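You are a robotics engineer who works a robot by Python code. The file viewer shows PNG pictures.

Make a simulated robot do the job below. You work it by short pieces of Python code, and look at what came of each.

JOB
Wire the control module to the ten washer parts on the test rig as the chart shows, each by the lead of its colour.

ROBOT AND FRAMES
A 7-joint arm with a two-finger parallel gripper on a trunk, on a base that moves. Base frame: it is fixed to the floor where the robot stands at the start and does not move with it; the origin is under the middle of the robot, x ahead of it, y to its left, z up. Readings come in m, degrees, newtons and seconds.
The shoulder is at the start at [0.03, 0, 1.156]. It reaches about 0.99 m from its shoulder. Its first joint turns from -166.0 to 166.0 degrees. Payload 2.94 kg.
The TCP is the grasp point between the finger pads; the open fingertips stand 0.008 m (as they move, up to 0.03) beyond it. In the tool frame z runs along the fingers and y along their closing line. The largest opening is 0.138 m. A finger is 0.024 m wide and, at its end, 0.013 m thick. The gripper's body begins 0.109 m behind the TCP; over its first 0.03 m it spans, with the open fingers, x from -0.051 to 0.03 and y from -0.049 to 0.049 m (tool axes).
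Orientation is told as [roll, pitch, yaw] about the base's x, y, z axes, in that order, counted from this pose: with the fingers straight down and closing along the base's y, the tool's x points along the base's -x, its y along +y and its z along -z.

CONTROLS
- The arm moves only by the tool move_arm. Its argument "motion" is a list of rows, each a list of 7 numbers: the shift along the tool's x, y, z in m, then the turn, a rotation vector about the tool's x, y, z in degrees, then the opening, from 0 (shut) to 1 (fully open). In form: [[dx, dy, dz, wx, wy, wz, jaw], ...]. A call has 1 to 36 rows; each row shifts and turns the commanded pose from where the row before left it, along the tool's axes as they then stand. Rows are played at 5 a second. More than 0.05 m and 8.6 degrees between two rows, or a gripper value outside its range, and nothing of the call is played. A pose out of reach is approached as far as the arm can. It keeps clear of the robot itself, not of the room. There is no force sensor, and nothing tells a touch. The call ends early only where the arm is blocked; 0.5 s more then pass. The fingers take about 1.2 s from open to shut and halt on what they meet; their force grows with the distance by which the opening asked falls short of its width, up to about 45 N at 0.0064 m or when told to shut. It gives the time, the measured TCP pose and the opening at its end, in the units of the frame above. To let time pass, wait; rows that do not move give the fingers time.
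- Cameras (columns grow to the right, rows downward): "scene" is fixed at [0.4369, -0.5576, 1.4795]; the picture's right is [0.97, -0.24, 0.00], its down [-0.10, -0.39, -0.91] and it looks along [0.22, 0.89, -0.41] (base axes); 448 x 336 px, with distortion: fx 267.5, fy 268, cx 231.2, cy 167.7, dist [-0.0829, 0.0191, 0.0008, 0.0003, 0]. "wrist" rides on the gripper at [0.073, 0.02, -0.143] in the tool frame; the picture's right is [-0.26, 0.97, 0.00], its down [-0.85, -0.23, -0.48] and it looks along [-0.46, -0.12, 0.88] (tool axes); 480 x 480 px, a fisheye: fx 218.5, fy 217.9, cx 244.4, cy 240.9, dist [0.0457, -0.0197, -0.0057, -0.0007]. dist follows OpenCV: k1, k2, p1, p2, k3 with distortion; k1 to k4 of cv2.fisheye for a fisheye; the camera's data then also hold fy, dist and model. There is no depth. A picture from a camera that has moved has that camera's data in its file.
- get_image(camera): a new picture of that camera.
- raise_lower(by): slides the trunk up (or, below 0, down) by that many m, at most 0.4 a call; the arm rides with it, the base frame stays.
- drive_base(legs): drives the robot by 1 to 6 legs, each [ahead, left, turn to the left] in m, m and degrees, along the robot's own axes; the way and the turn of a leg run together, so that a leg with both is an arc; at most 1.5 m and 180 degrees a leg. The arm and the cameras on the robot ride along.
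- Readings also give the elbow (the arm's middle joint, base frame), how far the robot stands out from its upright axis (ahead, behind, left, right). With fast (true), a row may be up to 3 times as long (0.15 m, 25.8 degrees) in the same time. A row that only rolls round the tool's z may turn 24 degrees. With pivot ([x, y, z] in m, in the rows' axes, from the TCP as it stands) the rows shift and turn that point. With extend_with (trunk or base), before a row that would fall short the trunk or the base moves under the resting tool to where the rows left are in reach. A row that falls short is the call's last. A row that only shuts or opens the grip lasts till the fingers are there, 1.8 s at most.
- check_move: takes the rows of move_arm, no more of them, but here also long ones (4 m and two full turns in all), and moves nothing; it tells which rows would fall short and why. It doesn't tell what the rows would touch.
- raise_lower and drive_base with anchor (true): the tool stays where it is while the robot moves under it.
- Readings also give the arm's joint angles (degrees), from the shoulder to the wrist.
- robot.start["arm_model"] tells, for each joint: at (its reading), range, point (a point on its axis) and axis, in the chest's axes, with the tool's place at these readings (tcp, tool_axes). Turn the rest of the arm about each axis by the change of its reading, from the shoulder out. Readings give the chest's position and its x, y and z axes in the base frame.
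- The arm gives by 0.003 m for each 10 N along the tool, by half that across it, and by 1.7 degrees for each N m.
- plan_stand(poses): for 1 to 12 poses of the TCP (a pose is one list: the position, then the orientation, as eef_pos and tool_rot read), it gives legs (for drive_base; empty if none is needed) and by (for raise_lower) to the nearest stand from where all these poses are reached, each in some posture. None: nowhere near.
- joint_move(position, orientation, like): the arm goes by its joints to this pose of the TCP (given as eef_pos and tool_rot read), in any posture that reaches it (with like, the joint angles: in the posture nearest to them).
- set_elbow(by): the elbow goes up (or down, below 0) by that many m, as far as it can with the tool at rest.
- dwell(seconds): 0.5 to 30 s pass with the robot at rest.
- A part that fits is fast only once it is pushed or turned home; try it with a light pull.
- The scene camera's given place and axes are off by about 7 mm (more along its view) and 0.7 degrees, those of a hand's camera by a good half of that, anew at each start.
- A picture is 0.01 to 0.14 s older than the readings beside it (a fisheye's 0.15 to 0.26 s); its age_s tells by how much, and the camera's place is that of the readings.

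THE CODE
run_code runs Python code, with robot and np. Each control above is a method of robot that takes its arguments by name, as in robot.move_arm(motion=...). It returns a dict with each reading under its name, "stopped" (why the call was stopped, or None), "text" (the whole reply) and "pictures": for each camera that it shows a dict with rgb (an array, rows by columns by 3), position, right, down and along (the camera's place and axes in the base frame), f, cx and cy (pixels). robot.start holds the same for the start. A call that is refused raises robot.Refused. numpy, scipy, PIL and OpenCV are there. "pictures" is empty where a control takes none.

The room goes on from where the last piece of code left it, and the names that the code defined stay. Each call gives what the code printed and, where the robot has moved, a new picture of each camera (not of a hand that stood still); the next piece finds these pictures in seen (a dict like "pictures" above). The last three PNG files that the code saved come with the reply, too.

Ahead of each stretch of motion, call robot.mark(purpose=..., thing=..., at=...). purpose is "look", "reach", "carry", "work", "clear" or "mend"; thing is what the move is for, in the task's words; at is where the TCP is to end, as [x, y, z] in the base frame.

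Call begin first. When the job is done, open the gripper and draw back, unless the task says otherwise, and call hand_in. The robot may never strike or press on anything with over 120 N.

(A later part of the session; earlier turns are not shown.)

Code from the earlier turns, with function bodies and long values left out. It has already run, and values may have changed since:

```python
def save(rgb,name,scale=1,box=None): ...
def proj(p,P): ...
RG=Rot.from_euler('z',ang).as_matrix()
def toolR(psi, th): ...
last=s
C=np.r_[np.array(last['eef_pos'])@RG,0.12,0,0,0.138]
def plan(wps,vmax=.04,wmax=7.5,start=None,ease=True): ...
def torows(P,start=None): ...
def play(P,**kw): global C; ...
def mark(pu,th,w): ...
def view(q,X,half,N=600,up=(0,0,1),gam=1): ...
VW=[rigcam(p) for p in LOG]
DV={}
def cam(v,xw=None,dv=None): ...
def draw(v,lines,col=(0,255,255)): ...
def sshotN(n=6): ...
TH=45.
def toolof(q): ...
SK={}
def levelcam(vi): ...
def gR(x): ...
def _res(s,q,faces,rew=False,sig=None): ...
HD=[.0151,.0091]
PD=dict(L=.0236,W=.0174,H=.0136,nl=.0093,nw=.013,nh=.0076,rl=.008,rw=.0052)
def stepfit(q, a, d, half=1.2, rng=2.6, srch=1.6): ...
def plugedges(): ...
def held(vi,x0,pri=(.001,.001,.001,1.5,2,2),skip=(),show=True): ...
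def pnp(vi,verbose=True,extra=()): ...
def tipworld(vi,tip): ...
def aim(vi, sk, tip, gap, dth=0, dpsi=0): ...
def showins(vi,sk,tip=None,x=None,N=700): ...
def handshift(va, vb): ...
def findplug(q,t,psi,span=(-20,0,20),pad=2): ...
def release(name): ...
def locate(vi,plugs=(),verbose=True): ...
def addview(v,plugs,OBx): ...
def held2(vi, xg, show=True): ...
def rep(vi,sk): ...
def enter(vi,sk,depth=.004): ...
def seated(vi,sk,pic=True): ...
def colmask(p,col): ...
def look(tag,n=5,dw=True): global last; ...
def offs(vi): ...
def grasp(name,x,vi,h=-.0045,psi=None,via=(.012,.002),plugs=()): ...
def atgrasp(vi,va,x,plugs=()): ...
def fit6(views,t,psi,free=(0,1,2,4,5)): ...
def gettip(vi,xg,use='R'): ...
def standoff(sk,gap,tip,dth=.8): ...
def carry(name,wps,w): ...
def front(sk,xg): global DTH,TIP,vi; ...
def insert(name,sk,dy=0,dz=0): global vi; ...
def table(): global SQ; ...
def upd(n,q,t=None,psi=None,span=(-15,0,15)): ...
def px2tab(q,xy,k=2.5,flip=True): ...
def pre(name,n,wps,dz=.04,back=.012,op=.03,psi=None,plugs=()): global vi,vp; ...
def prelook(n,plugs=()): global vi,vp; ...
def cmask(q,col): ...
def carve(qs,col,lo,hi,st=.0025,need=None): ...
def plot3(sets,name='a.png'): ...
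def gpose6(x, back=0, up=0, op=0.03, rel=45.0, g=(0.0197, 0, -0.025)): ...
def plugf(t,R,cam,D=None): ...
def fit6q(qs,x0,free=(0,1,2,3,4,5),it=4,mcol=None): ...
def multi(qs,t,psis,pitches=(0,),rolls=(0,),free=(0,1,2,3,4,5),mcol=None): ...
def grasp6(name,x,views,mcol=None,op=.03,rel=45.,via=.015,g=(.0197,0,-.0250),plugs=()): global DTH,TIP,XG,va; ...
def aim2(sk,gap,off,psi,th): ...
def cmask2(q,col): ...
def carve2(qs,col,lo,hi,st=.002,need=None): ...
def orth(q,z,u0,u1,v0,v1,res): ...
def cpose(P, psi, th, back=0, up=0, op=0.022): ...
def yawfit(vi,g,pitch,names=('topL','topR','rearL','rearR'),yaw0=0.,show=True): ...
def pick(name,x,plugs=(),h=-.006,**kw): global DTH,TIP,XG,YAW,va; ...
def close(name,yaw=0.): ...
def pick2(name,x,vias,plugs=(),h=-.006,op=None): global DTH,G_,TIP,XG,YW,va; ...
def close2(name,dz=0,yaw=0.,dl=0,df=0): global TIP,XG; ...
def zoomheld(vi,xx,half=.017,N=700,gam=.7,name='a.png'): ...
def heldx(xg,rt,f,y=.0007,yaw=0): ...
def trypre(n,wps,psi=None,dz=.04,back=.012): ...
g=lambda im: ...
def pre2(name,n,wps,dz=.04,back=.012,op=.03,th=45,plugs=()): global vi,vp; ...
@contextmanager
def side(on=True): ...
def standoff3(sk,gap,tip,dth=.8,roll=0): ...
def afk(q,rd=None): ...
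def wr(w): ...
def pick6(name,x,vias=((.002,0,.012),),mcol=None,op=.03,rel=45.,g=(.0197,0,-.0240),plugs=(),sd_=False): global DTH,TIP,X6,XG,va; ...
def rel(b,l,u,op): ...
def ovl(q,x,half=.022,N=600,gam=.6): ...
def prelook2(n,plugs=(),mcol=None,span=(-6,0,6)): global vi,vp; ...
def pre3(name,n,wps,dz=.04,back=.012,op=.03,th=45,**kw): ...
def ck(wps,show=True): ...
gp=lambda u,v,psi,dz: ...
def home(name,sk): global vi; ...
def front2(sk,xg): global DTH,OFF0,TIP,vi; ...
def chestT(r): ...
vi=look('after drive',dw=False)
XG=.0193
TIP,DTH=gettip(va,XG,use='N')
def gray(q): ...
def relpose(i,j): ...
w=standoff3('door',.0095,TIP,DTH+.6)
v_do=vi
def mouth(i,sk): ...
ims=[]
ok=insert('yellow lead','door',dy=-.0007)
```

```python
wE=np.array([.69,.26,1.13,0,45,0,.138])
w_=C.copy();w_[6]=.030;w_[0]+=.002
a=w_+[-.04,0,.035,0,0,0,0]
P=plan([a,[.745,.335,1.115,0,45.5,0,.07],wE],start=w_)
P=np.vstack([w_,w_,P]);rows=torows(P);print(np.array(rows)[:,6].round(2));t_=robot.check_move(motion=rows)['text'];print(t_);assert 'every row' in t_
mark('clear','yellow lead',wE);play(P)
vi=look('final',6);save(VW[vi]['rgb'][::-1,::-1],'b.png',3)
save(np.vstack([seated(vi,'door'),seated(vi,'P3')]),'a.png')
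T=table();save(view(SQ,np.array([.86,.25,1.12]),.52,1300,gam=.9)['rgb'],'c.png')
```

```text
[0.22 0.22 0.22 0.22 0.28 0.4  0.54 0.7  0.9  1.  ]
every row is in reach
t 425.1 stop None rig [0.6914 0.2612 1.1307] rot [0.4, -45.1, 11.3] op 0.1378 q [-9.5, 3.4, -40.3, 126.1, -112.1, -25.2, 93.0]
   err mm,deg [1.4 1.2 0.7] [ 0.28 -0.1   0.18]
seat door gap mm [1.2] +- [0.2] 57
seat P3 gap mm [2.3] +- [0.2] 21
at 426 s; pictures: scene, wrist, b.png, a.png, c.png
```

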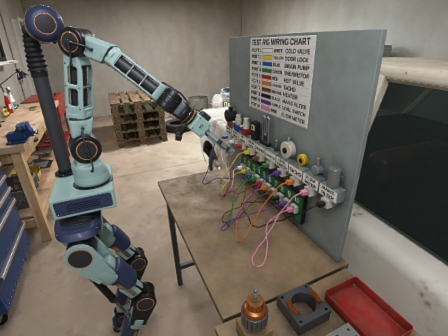

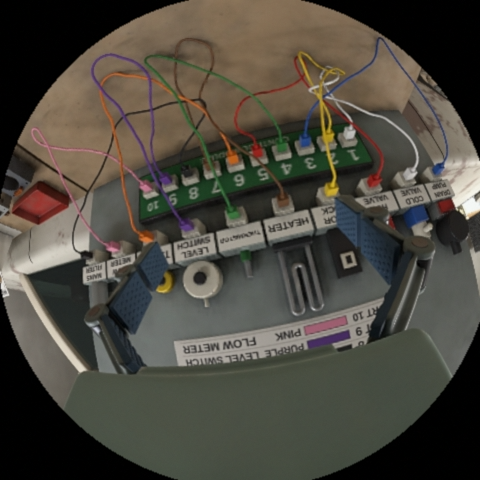

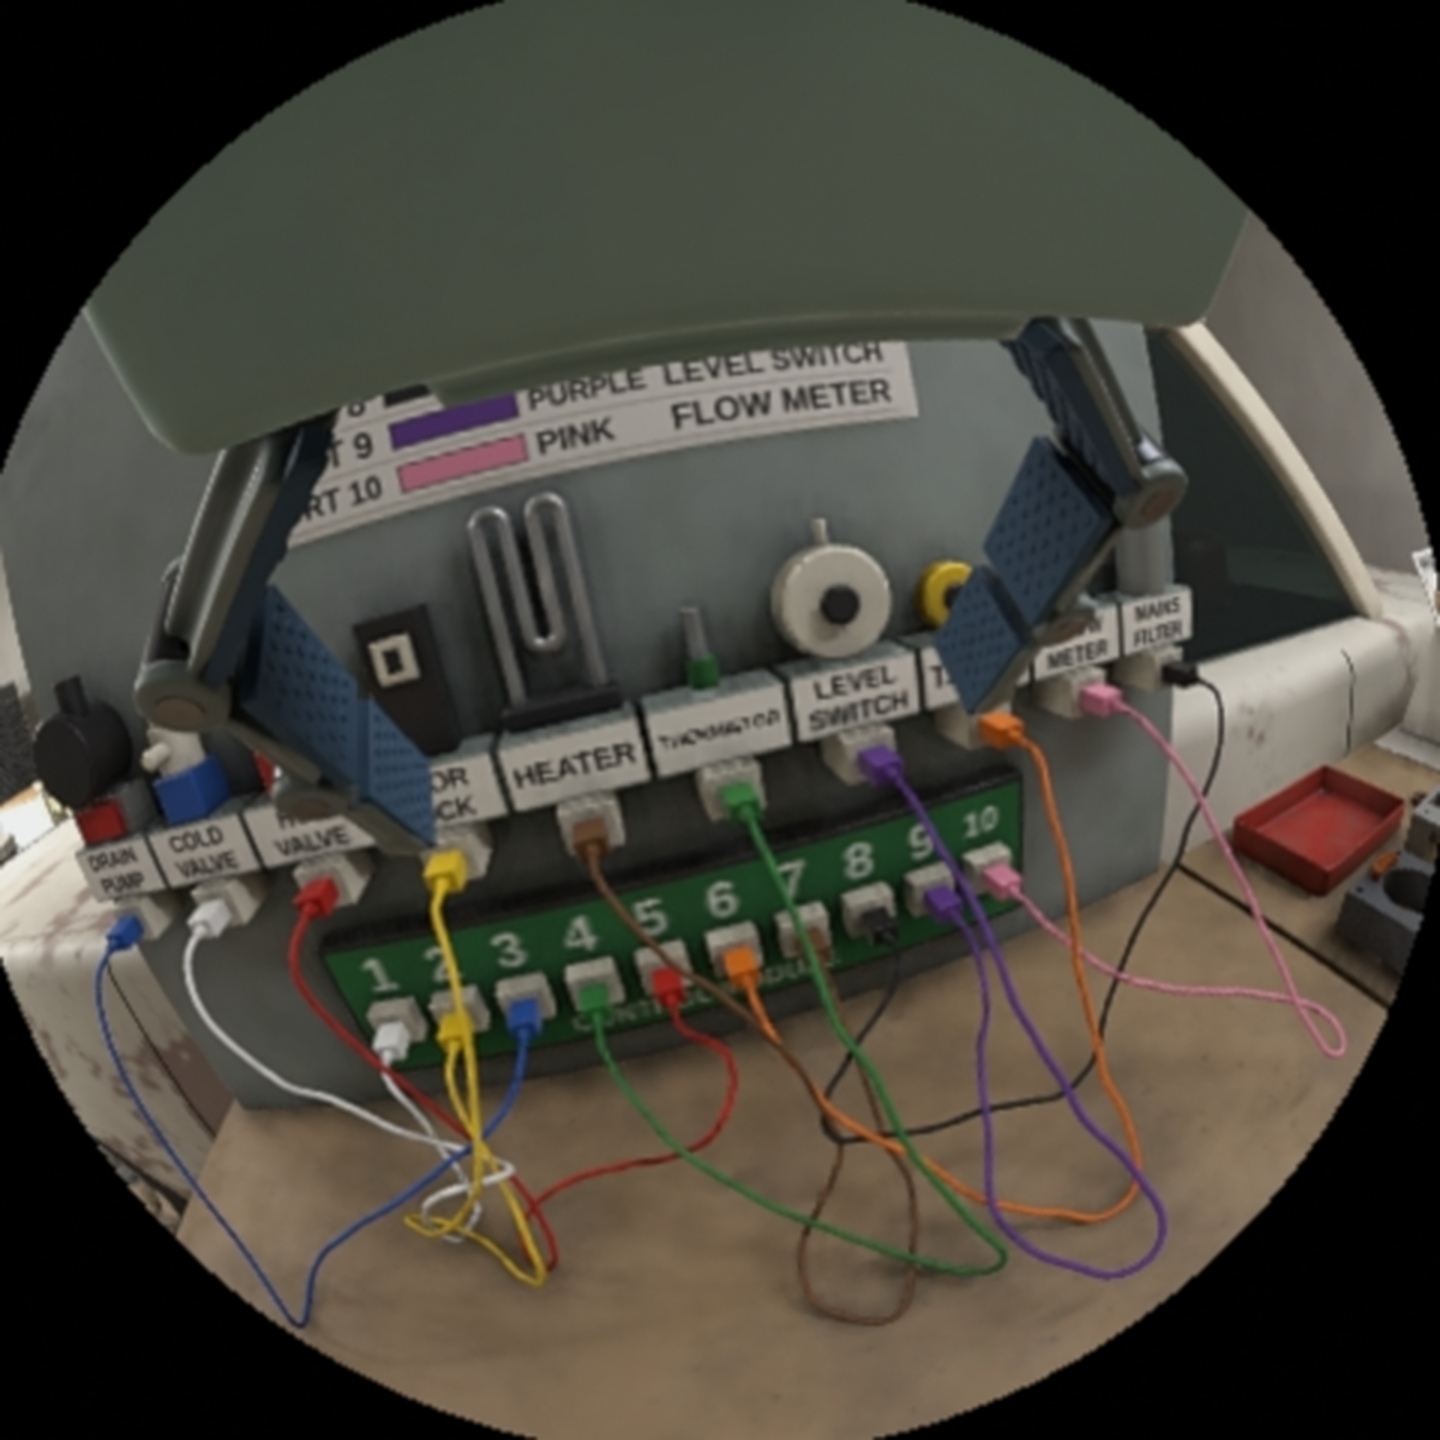

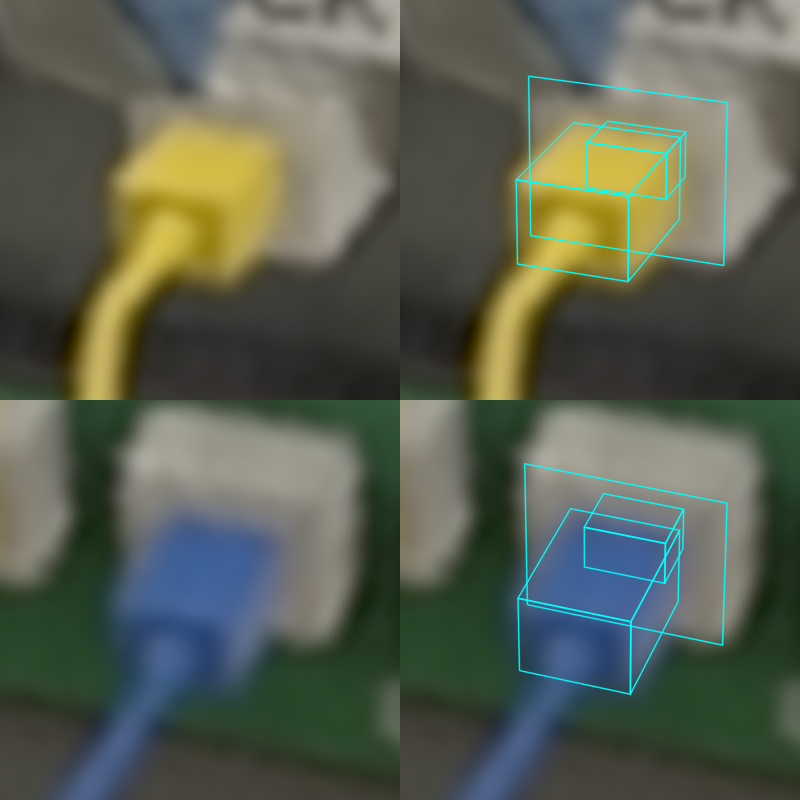

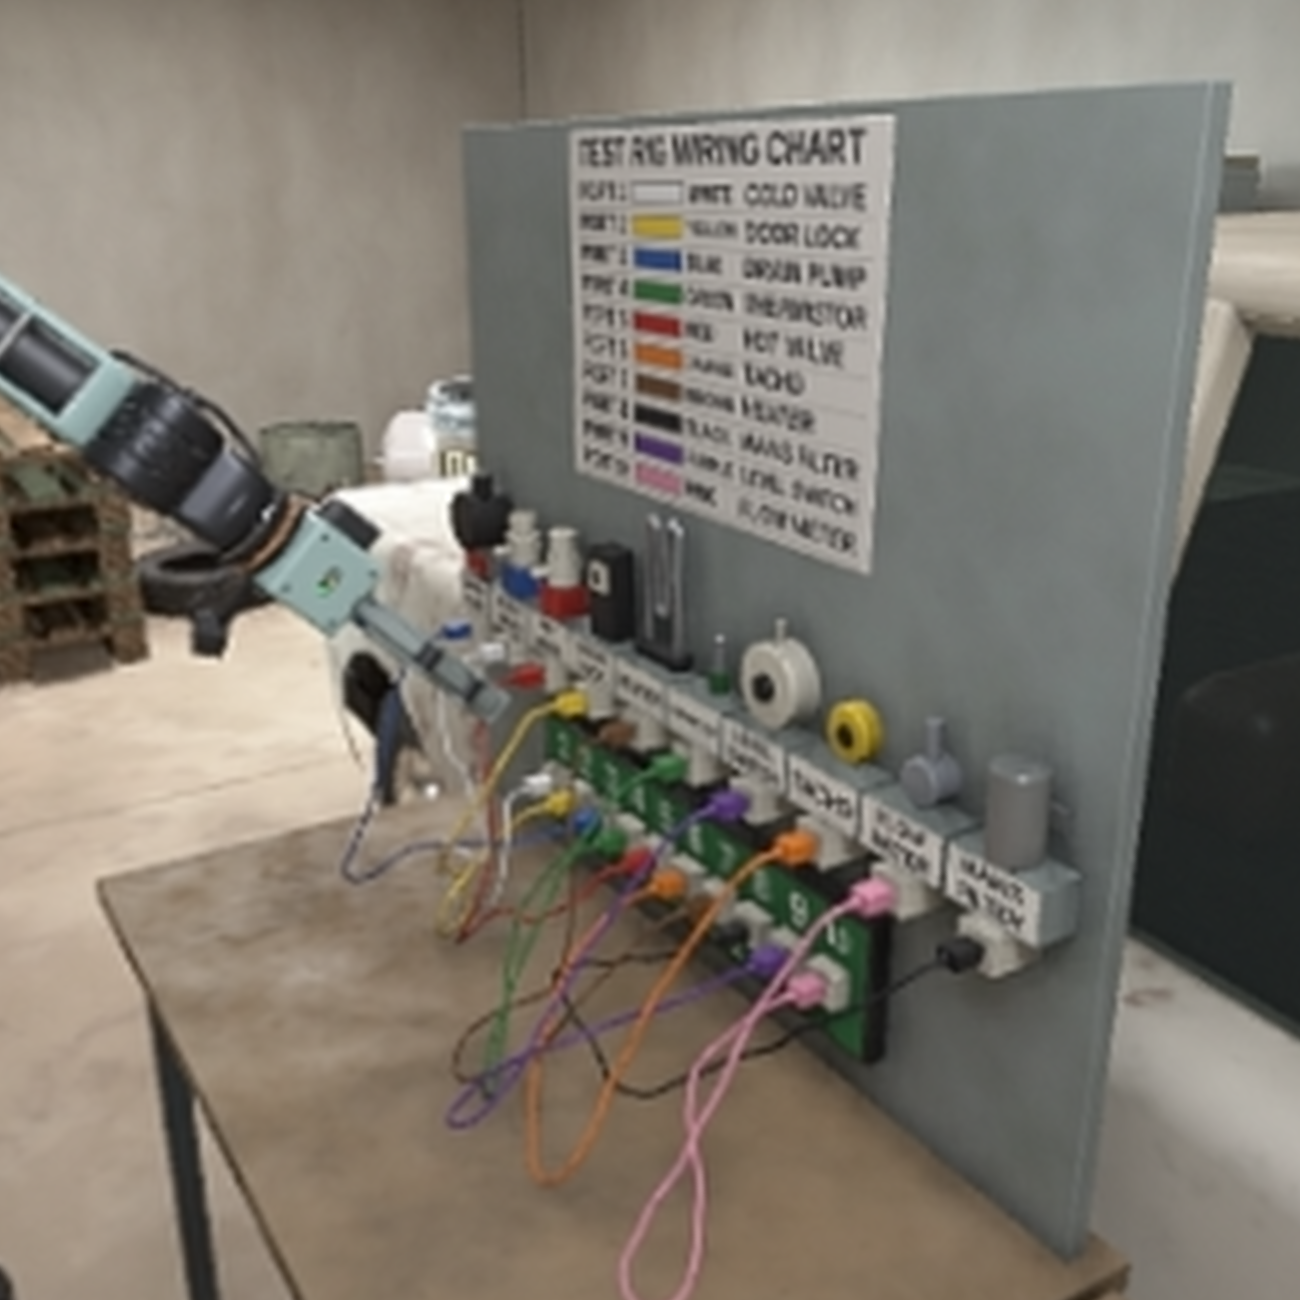

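```python
ims=[]
for sk in ['P1','P2','P3','P4','P5','P6']:
    ims.append(seated(v_do,sk)[:,400:])
for sk in ['P3','P4','P5','P6','P8','P9','P10']: seated(vi,sk)
im2=[seated(vi,sk)[:,400:] for sk in ['drain','cold','hot','heater','therm','level']]
save(np.vstack([np.hstack(ims),np.hstack(im2)]),'a.png',.7)
s0=np.asarray(robot.start['pictures']['scene']['rgb']).astype(np.uint8);s1=sshotN(3)['rgb']
save(np.hstack([s0,s1]),'b.png',2)
```

```text
seat P1 gap mm [1.7] +- [0.3] 426
seat P2 gap mm [2.] +- [0.2] 141
seat P3 gap mm [3.2] +- [0.2] 57
seat P4 gap mm [1.9] +- [0.2] 38
seat P5 gap mm [1.9] +- [0.2] 62
seat P6 gap mm [2.1] +- [0.2] 88
seat P3 gap mm [2.3] +- [0.2] 21
seat P4 gap mm [1.4] +- [0.3] 16
seat P5 gap mm [2.3] +- [0.4] 48
seat P6 gap mm [2.5] +- [0.3] 59
seat P8 gap mm [6.] +- [0.7] 31
seat P9 gap mm [1.5] +- [0.4] 42
seat P10 gap mm [1.] +- [0.3] 52
seat drain gap mm [1.3] +- [0.3] 64
seat cold gap mm [1.9] +- [0.2] 82
seat hot gap mm [0.5] +- [0.2] 21
seat heater gap mm [2.] +- [0.2] 11
seat therm gap mm [3.3] +- [0.3] 30
seat level gap mm [2.] +- [0.4] 40
at 426 s; pictures: a.png, b.png
```

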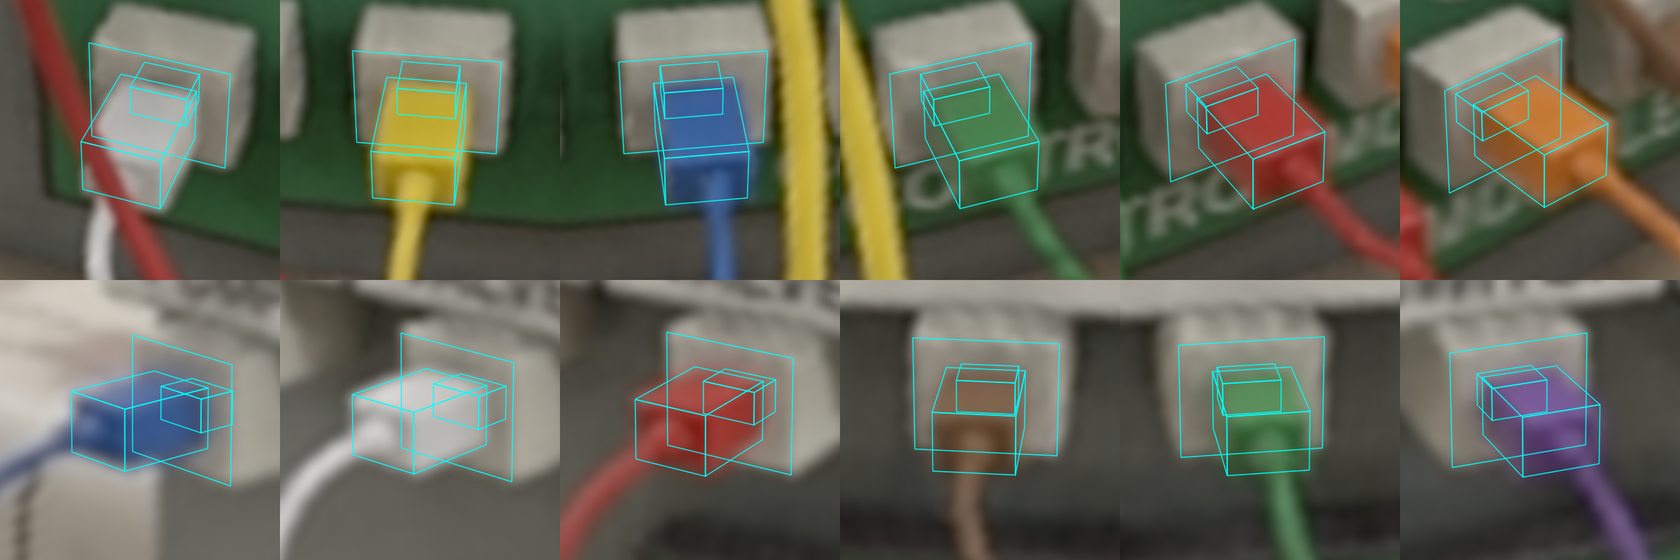

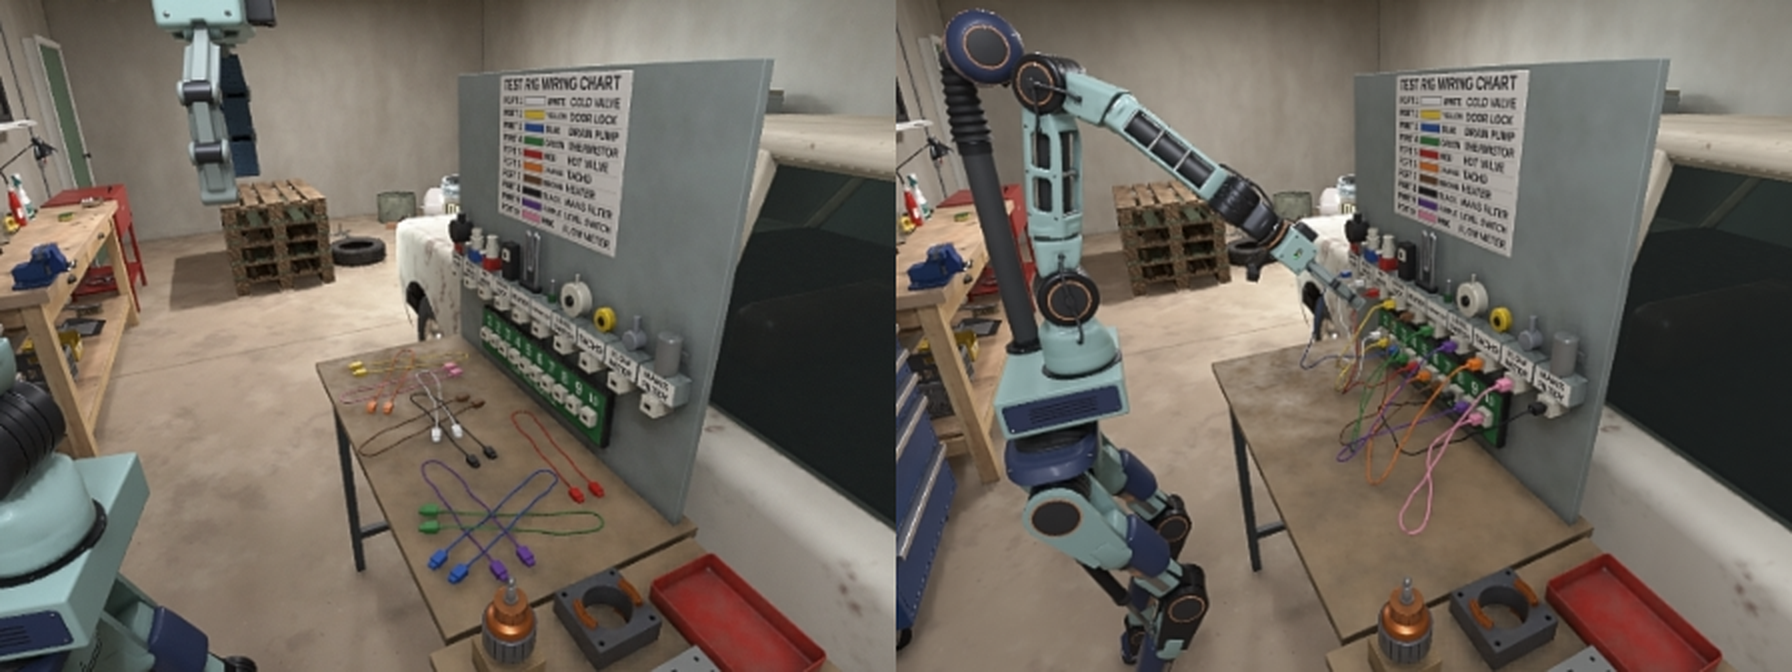

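```python
r1=[seated(vi,sk)[:,400:] for sk in ['P7','P8','P9','P10','tacho','flow','mains']]
r2=[seated(v_do,sk)[:,400:] for sk in ['P7','P8','P9']]+[seated(151,sk)[:,400:] for sk in ['P7','P8']]+[seated(133,'P8')[:,400:],seated(132,'P8')[:,400:]]
save(np.vstack([np.hstack(r1),np.hstack(r2)]),'a.png',.65)
def sv(sk):
    t0=SK[sk]-[PD['L']/2,0,0];v_=view(SQ,t0,.035,400,gam=.7)
    return draw(v_,[a[0] for a in plugf(t0,np.eye(3),SQ['position']) if a[1]<7])
save(np.hstack([sv(s_) for s_ in ['P3','P8','tacho','flow','mains']]),'b.png',.9)
```

```text
seat P7 gap mm [-0.7] +- [0.7] 81
seat P8 gap mm [6.] +- [0.7] 31
seat P9 gap mm [1.5] +- [0.4] 42
seat P10 gap mm [1.] +- [0.3] 52
seat tacho gap mm [1.1] +- [0.3] 54
seat flow gap mm [-0.3] +- [0.3] 50
seat mains gap mm [1.6] +- [0.4] 96
seat P7 gap mm [0.8] +- [0.4] 35
seat P8 gap mm [6.2] +- [0.3] 19
seat P9 gap mm [1.4] +- [0.3] 41
seat P7 gap mm [2.2] +- [0.3] 40
seat P8 gap mm [2.5] +- [0.3] 49
seat P8 gap mm [4.8] +- [0.4] 27
seat P8 gap mm [7.1] +- [0.3] 29
at 426 s; pictures: a.png, b.png
```

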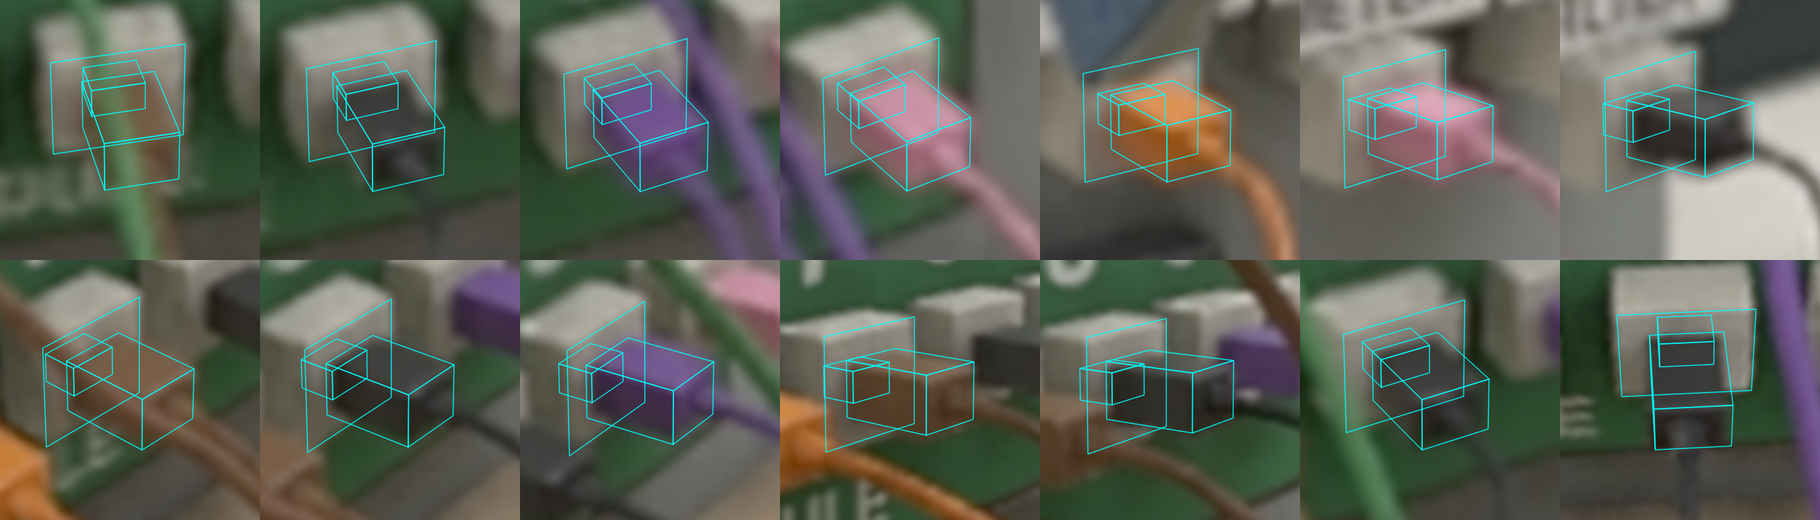

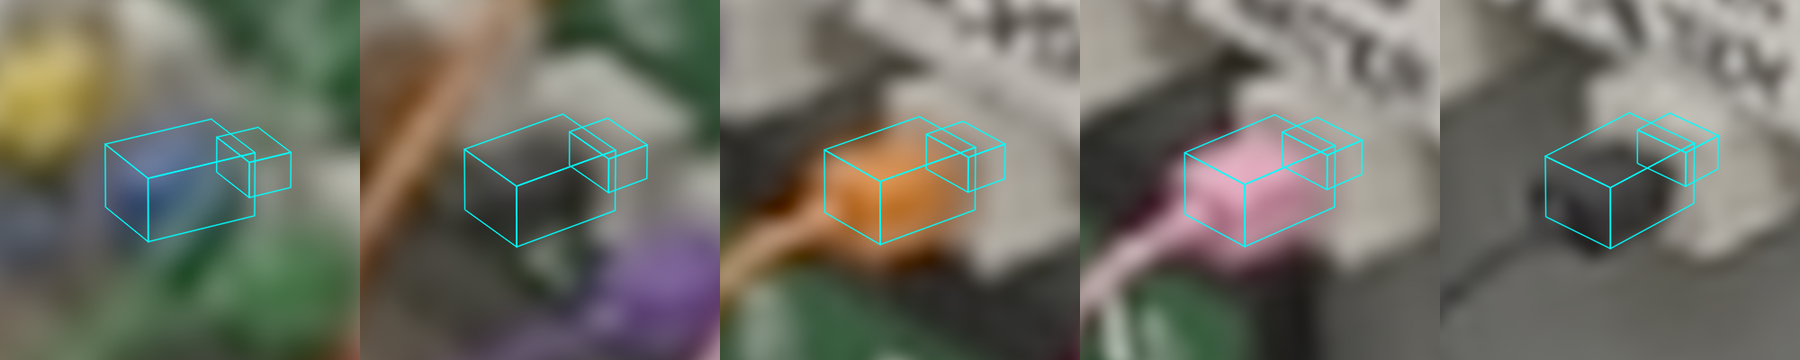

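Request:
hand_in()

```text
Handed in.
```

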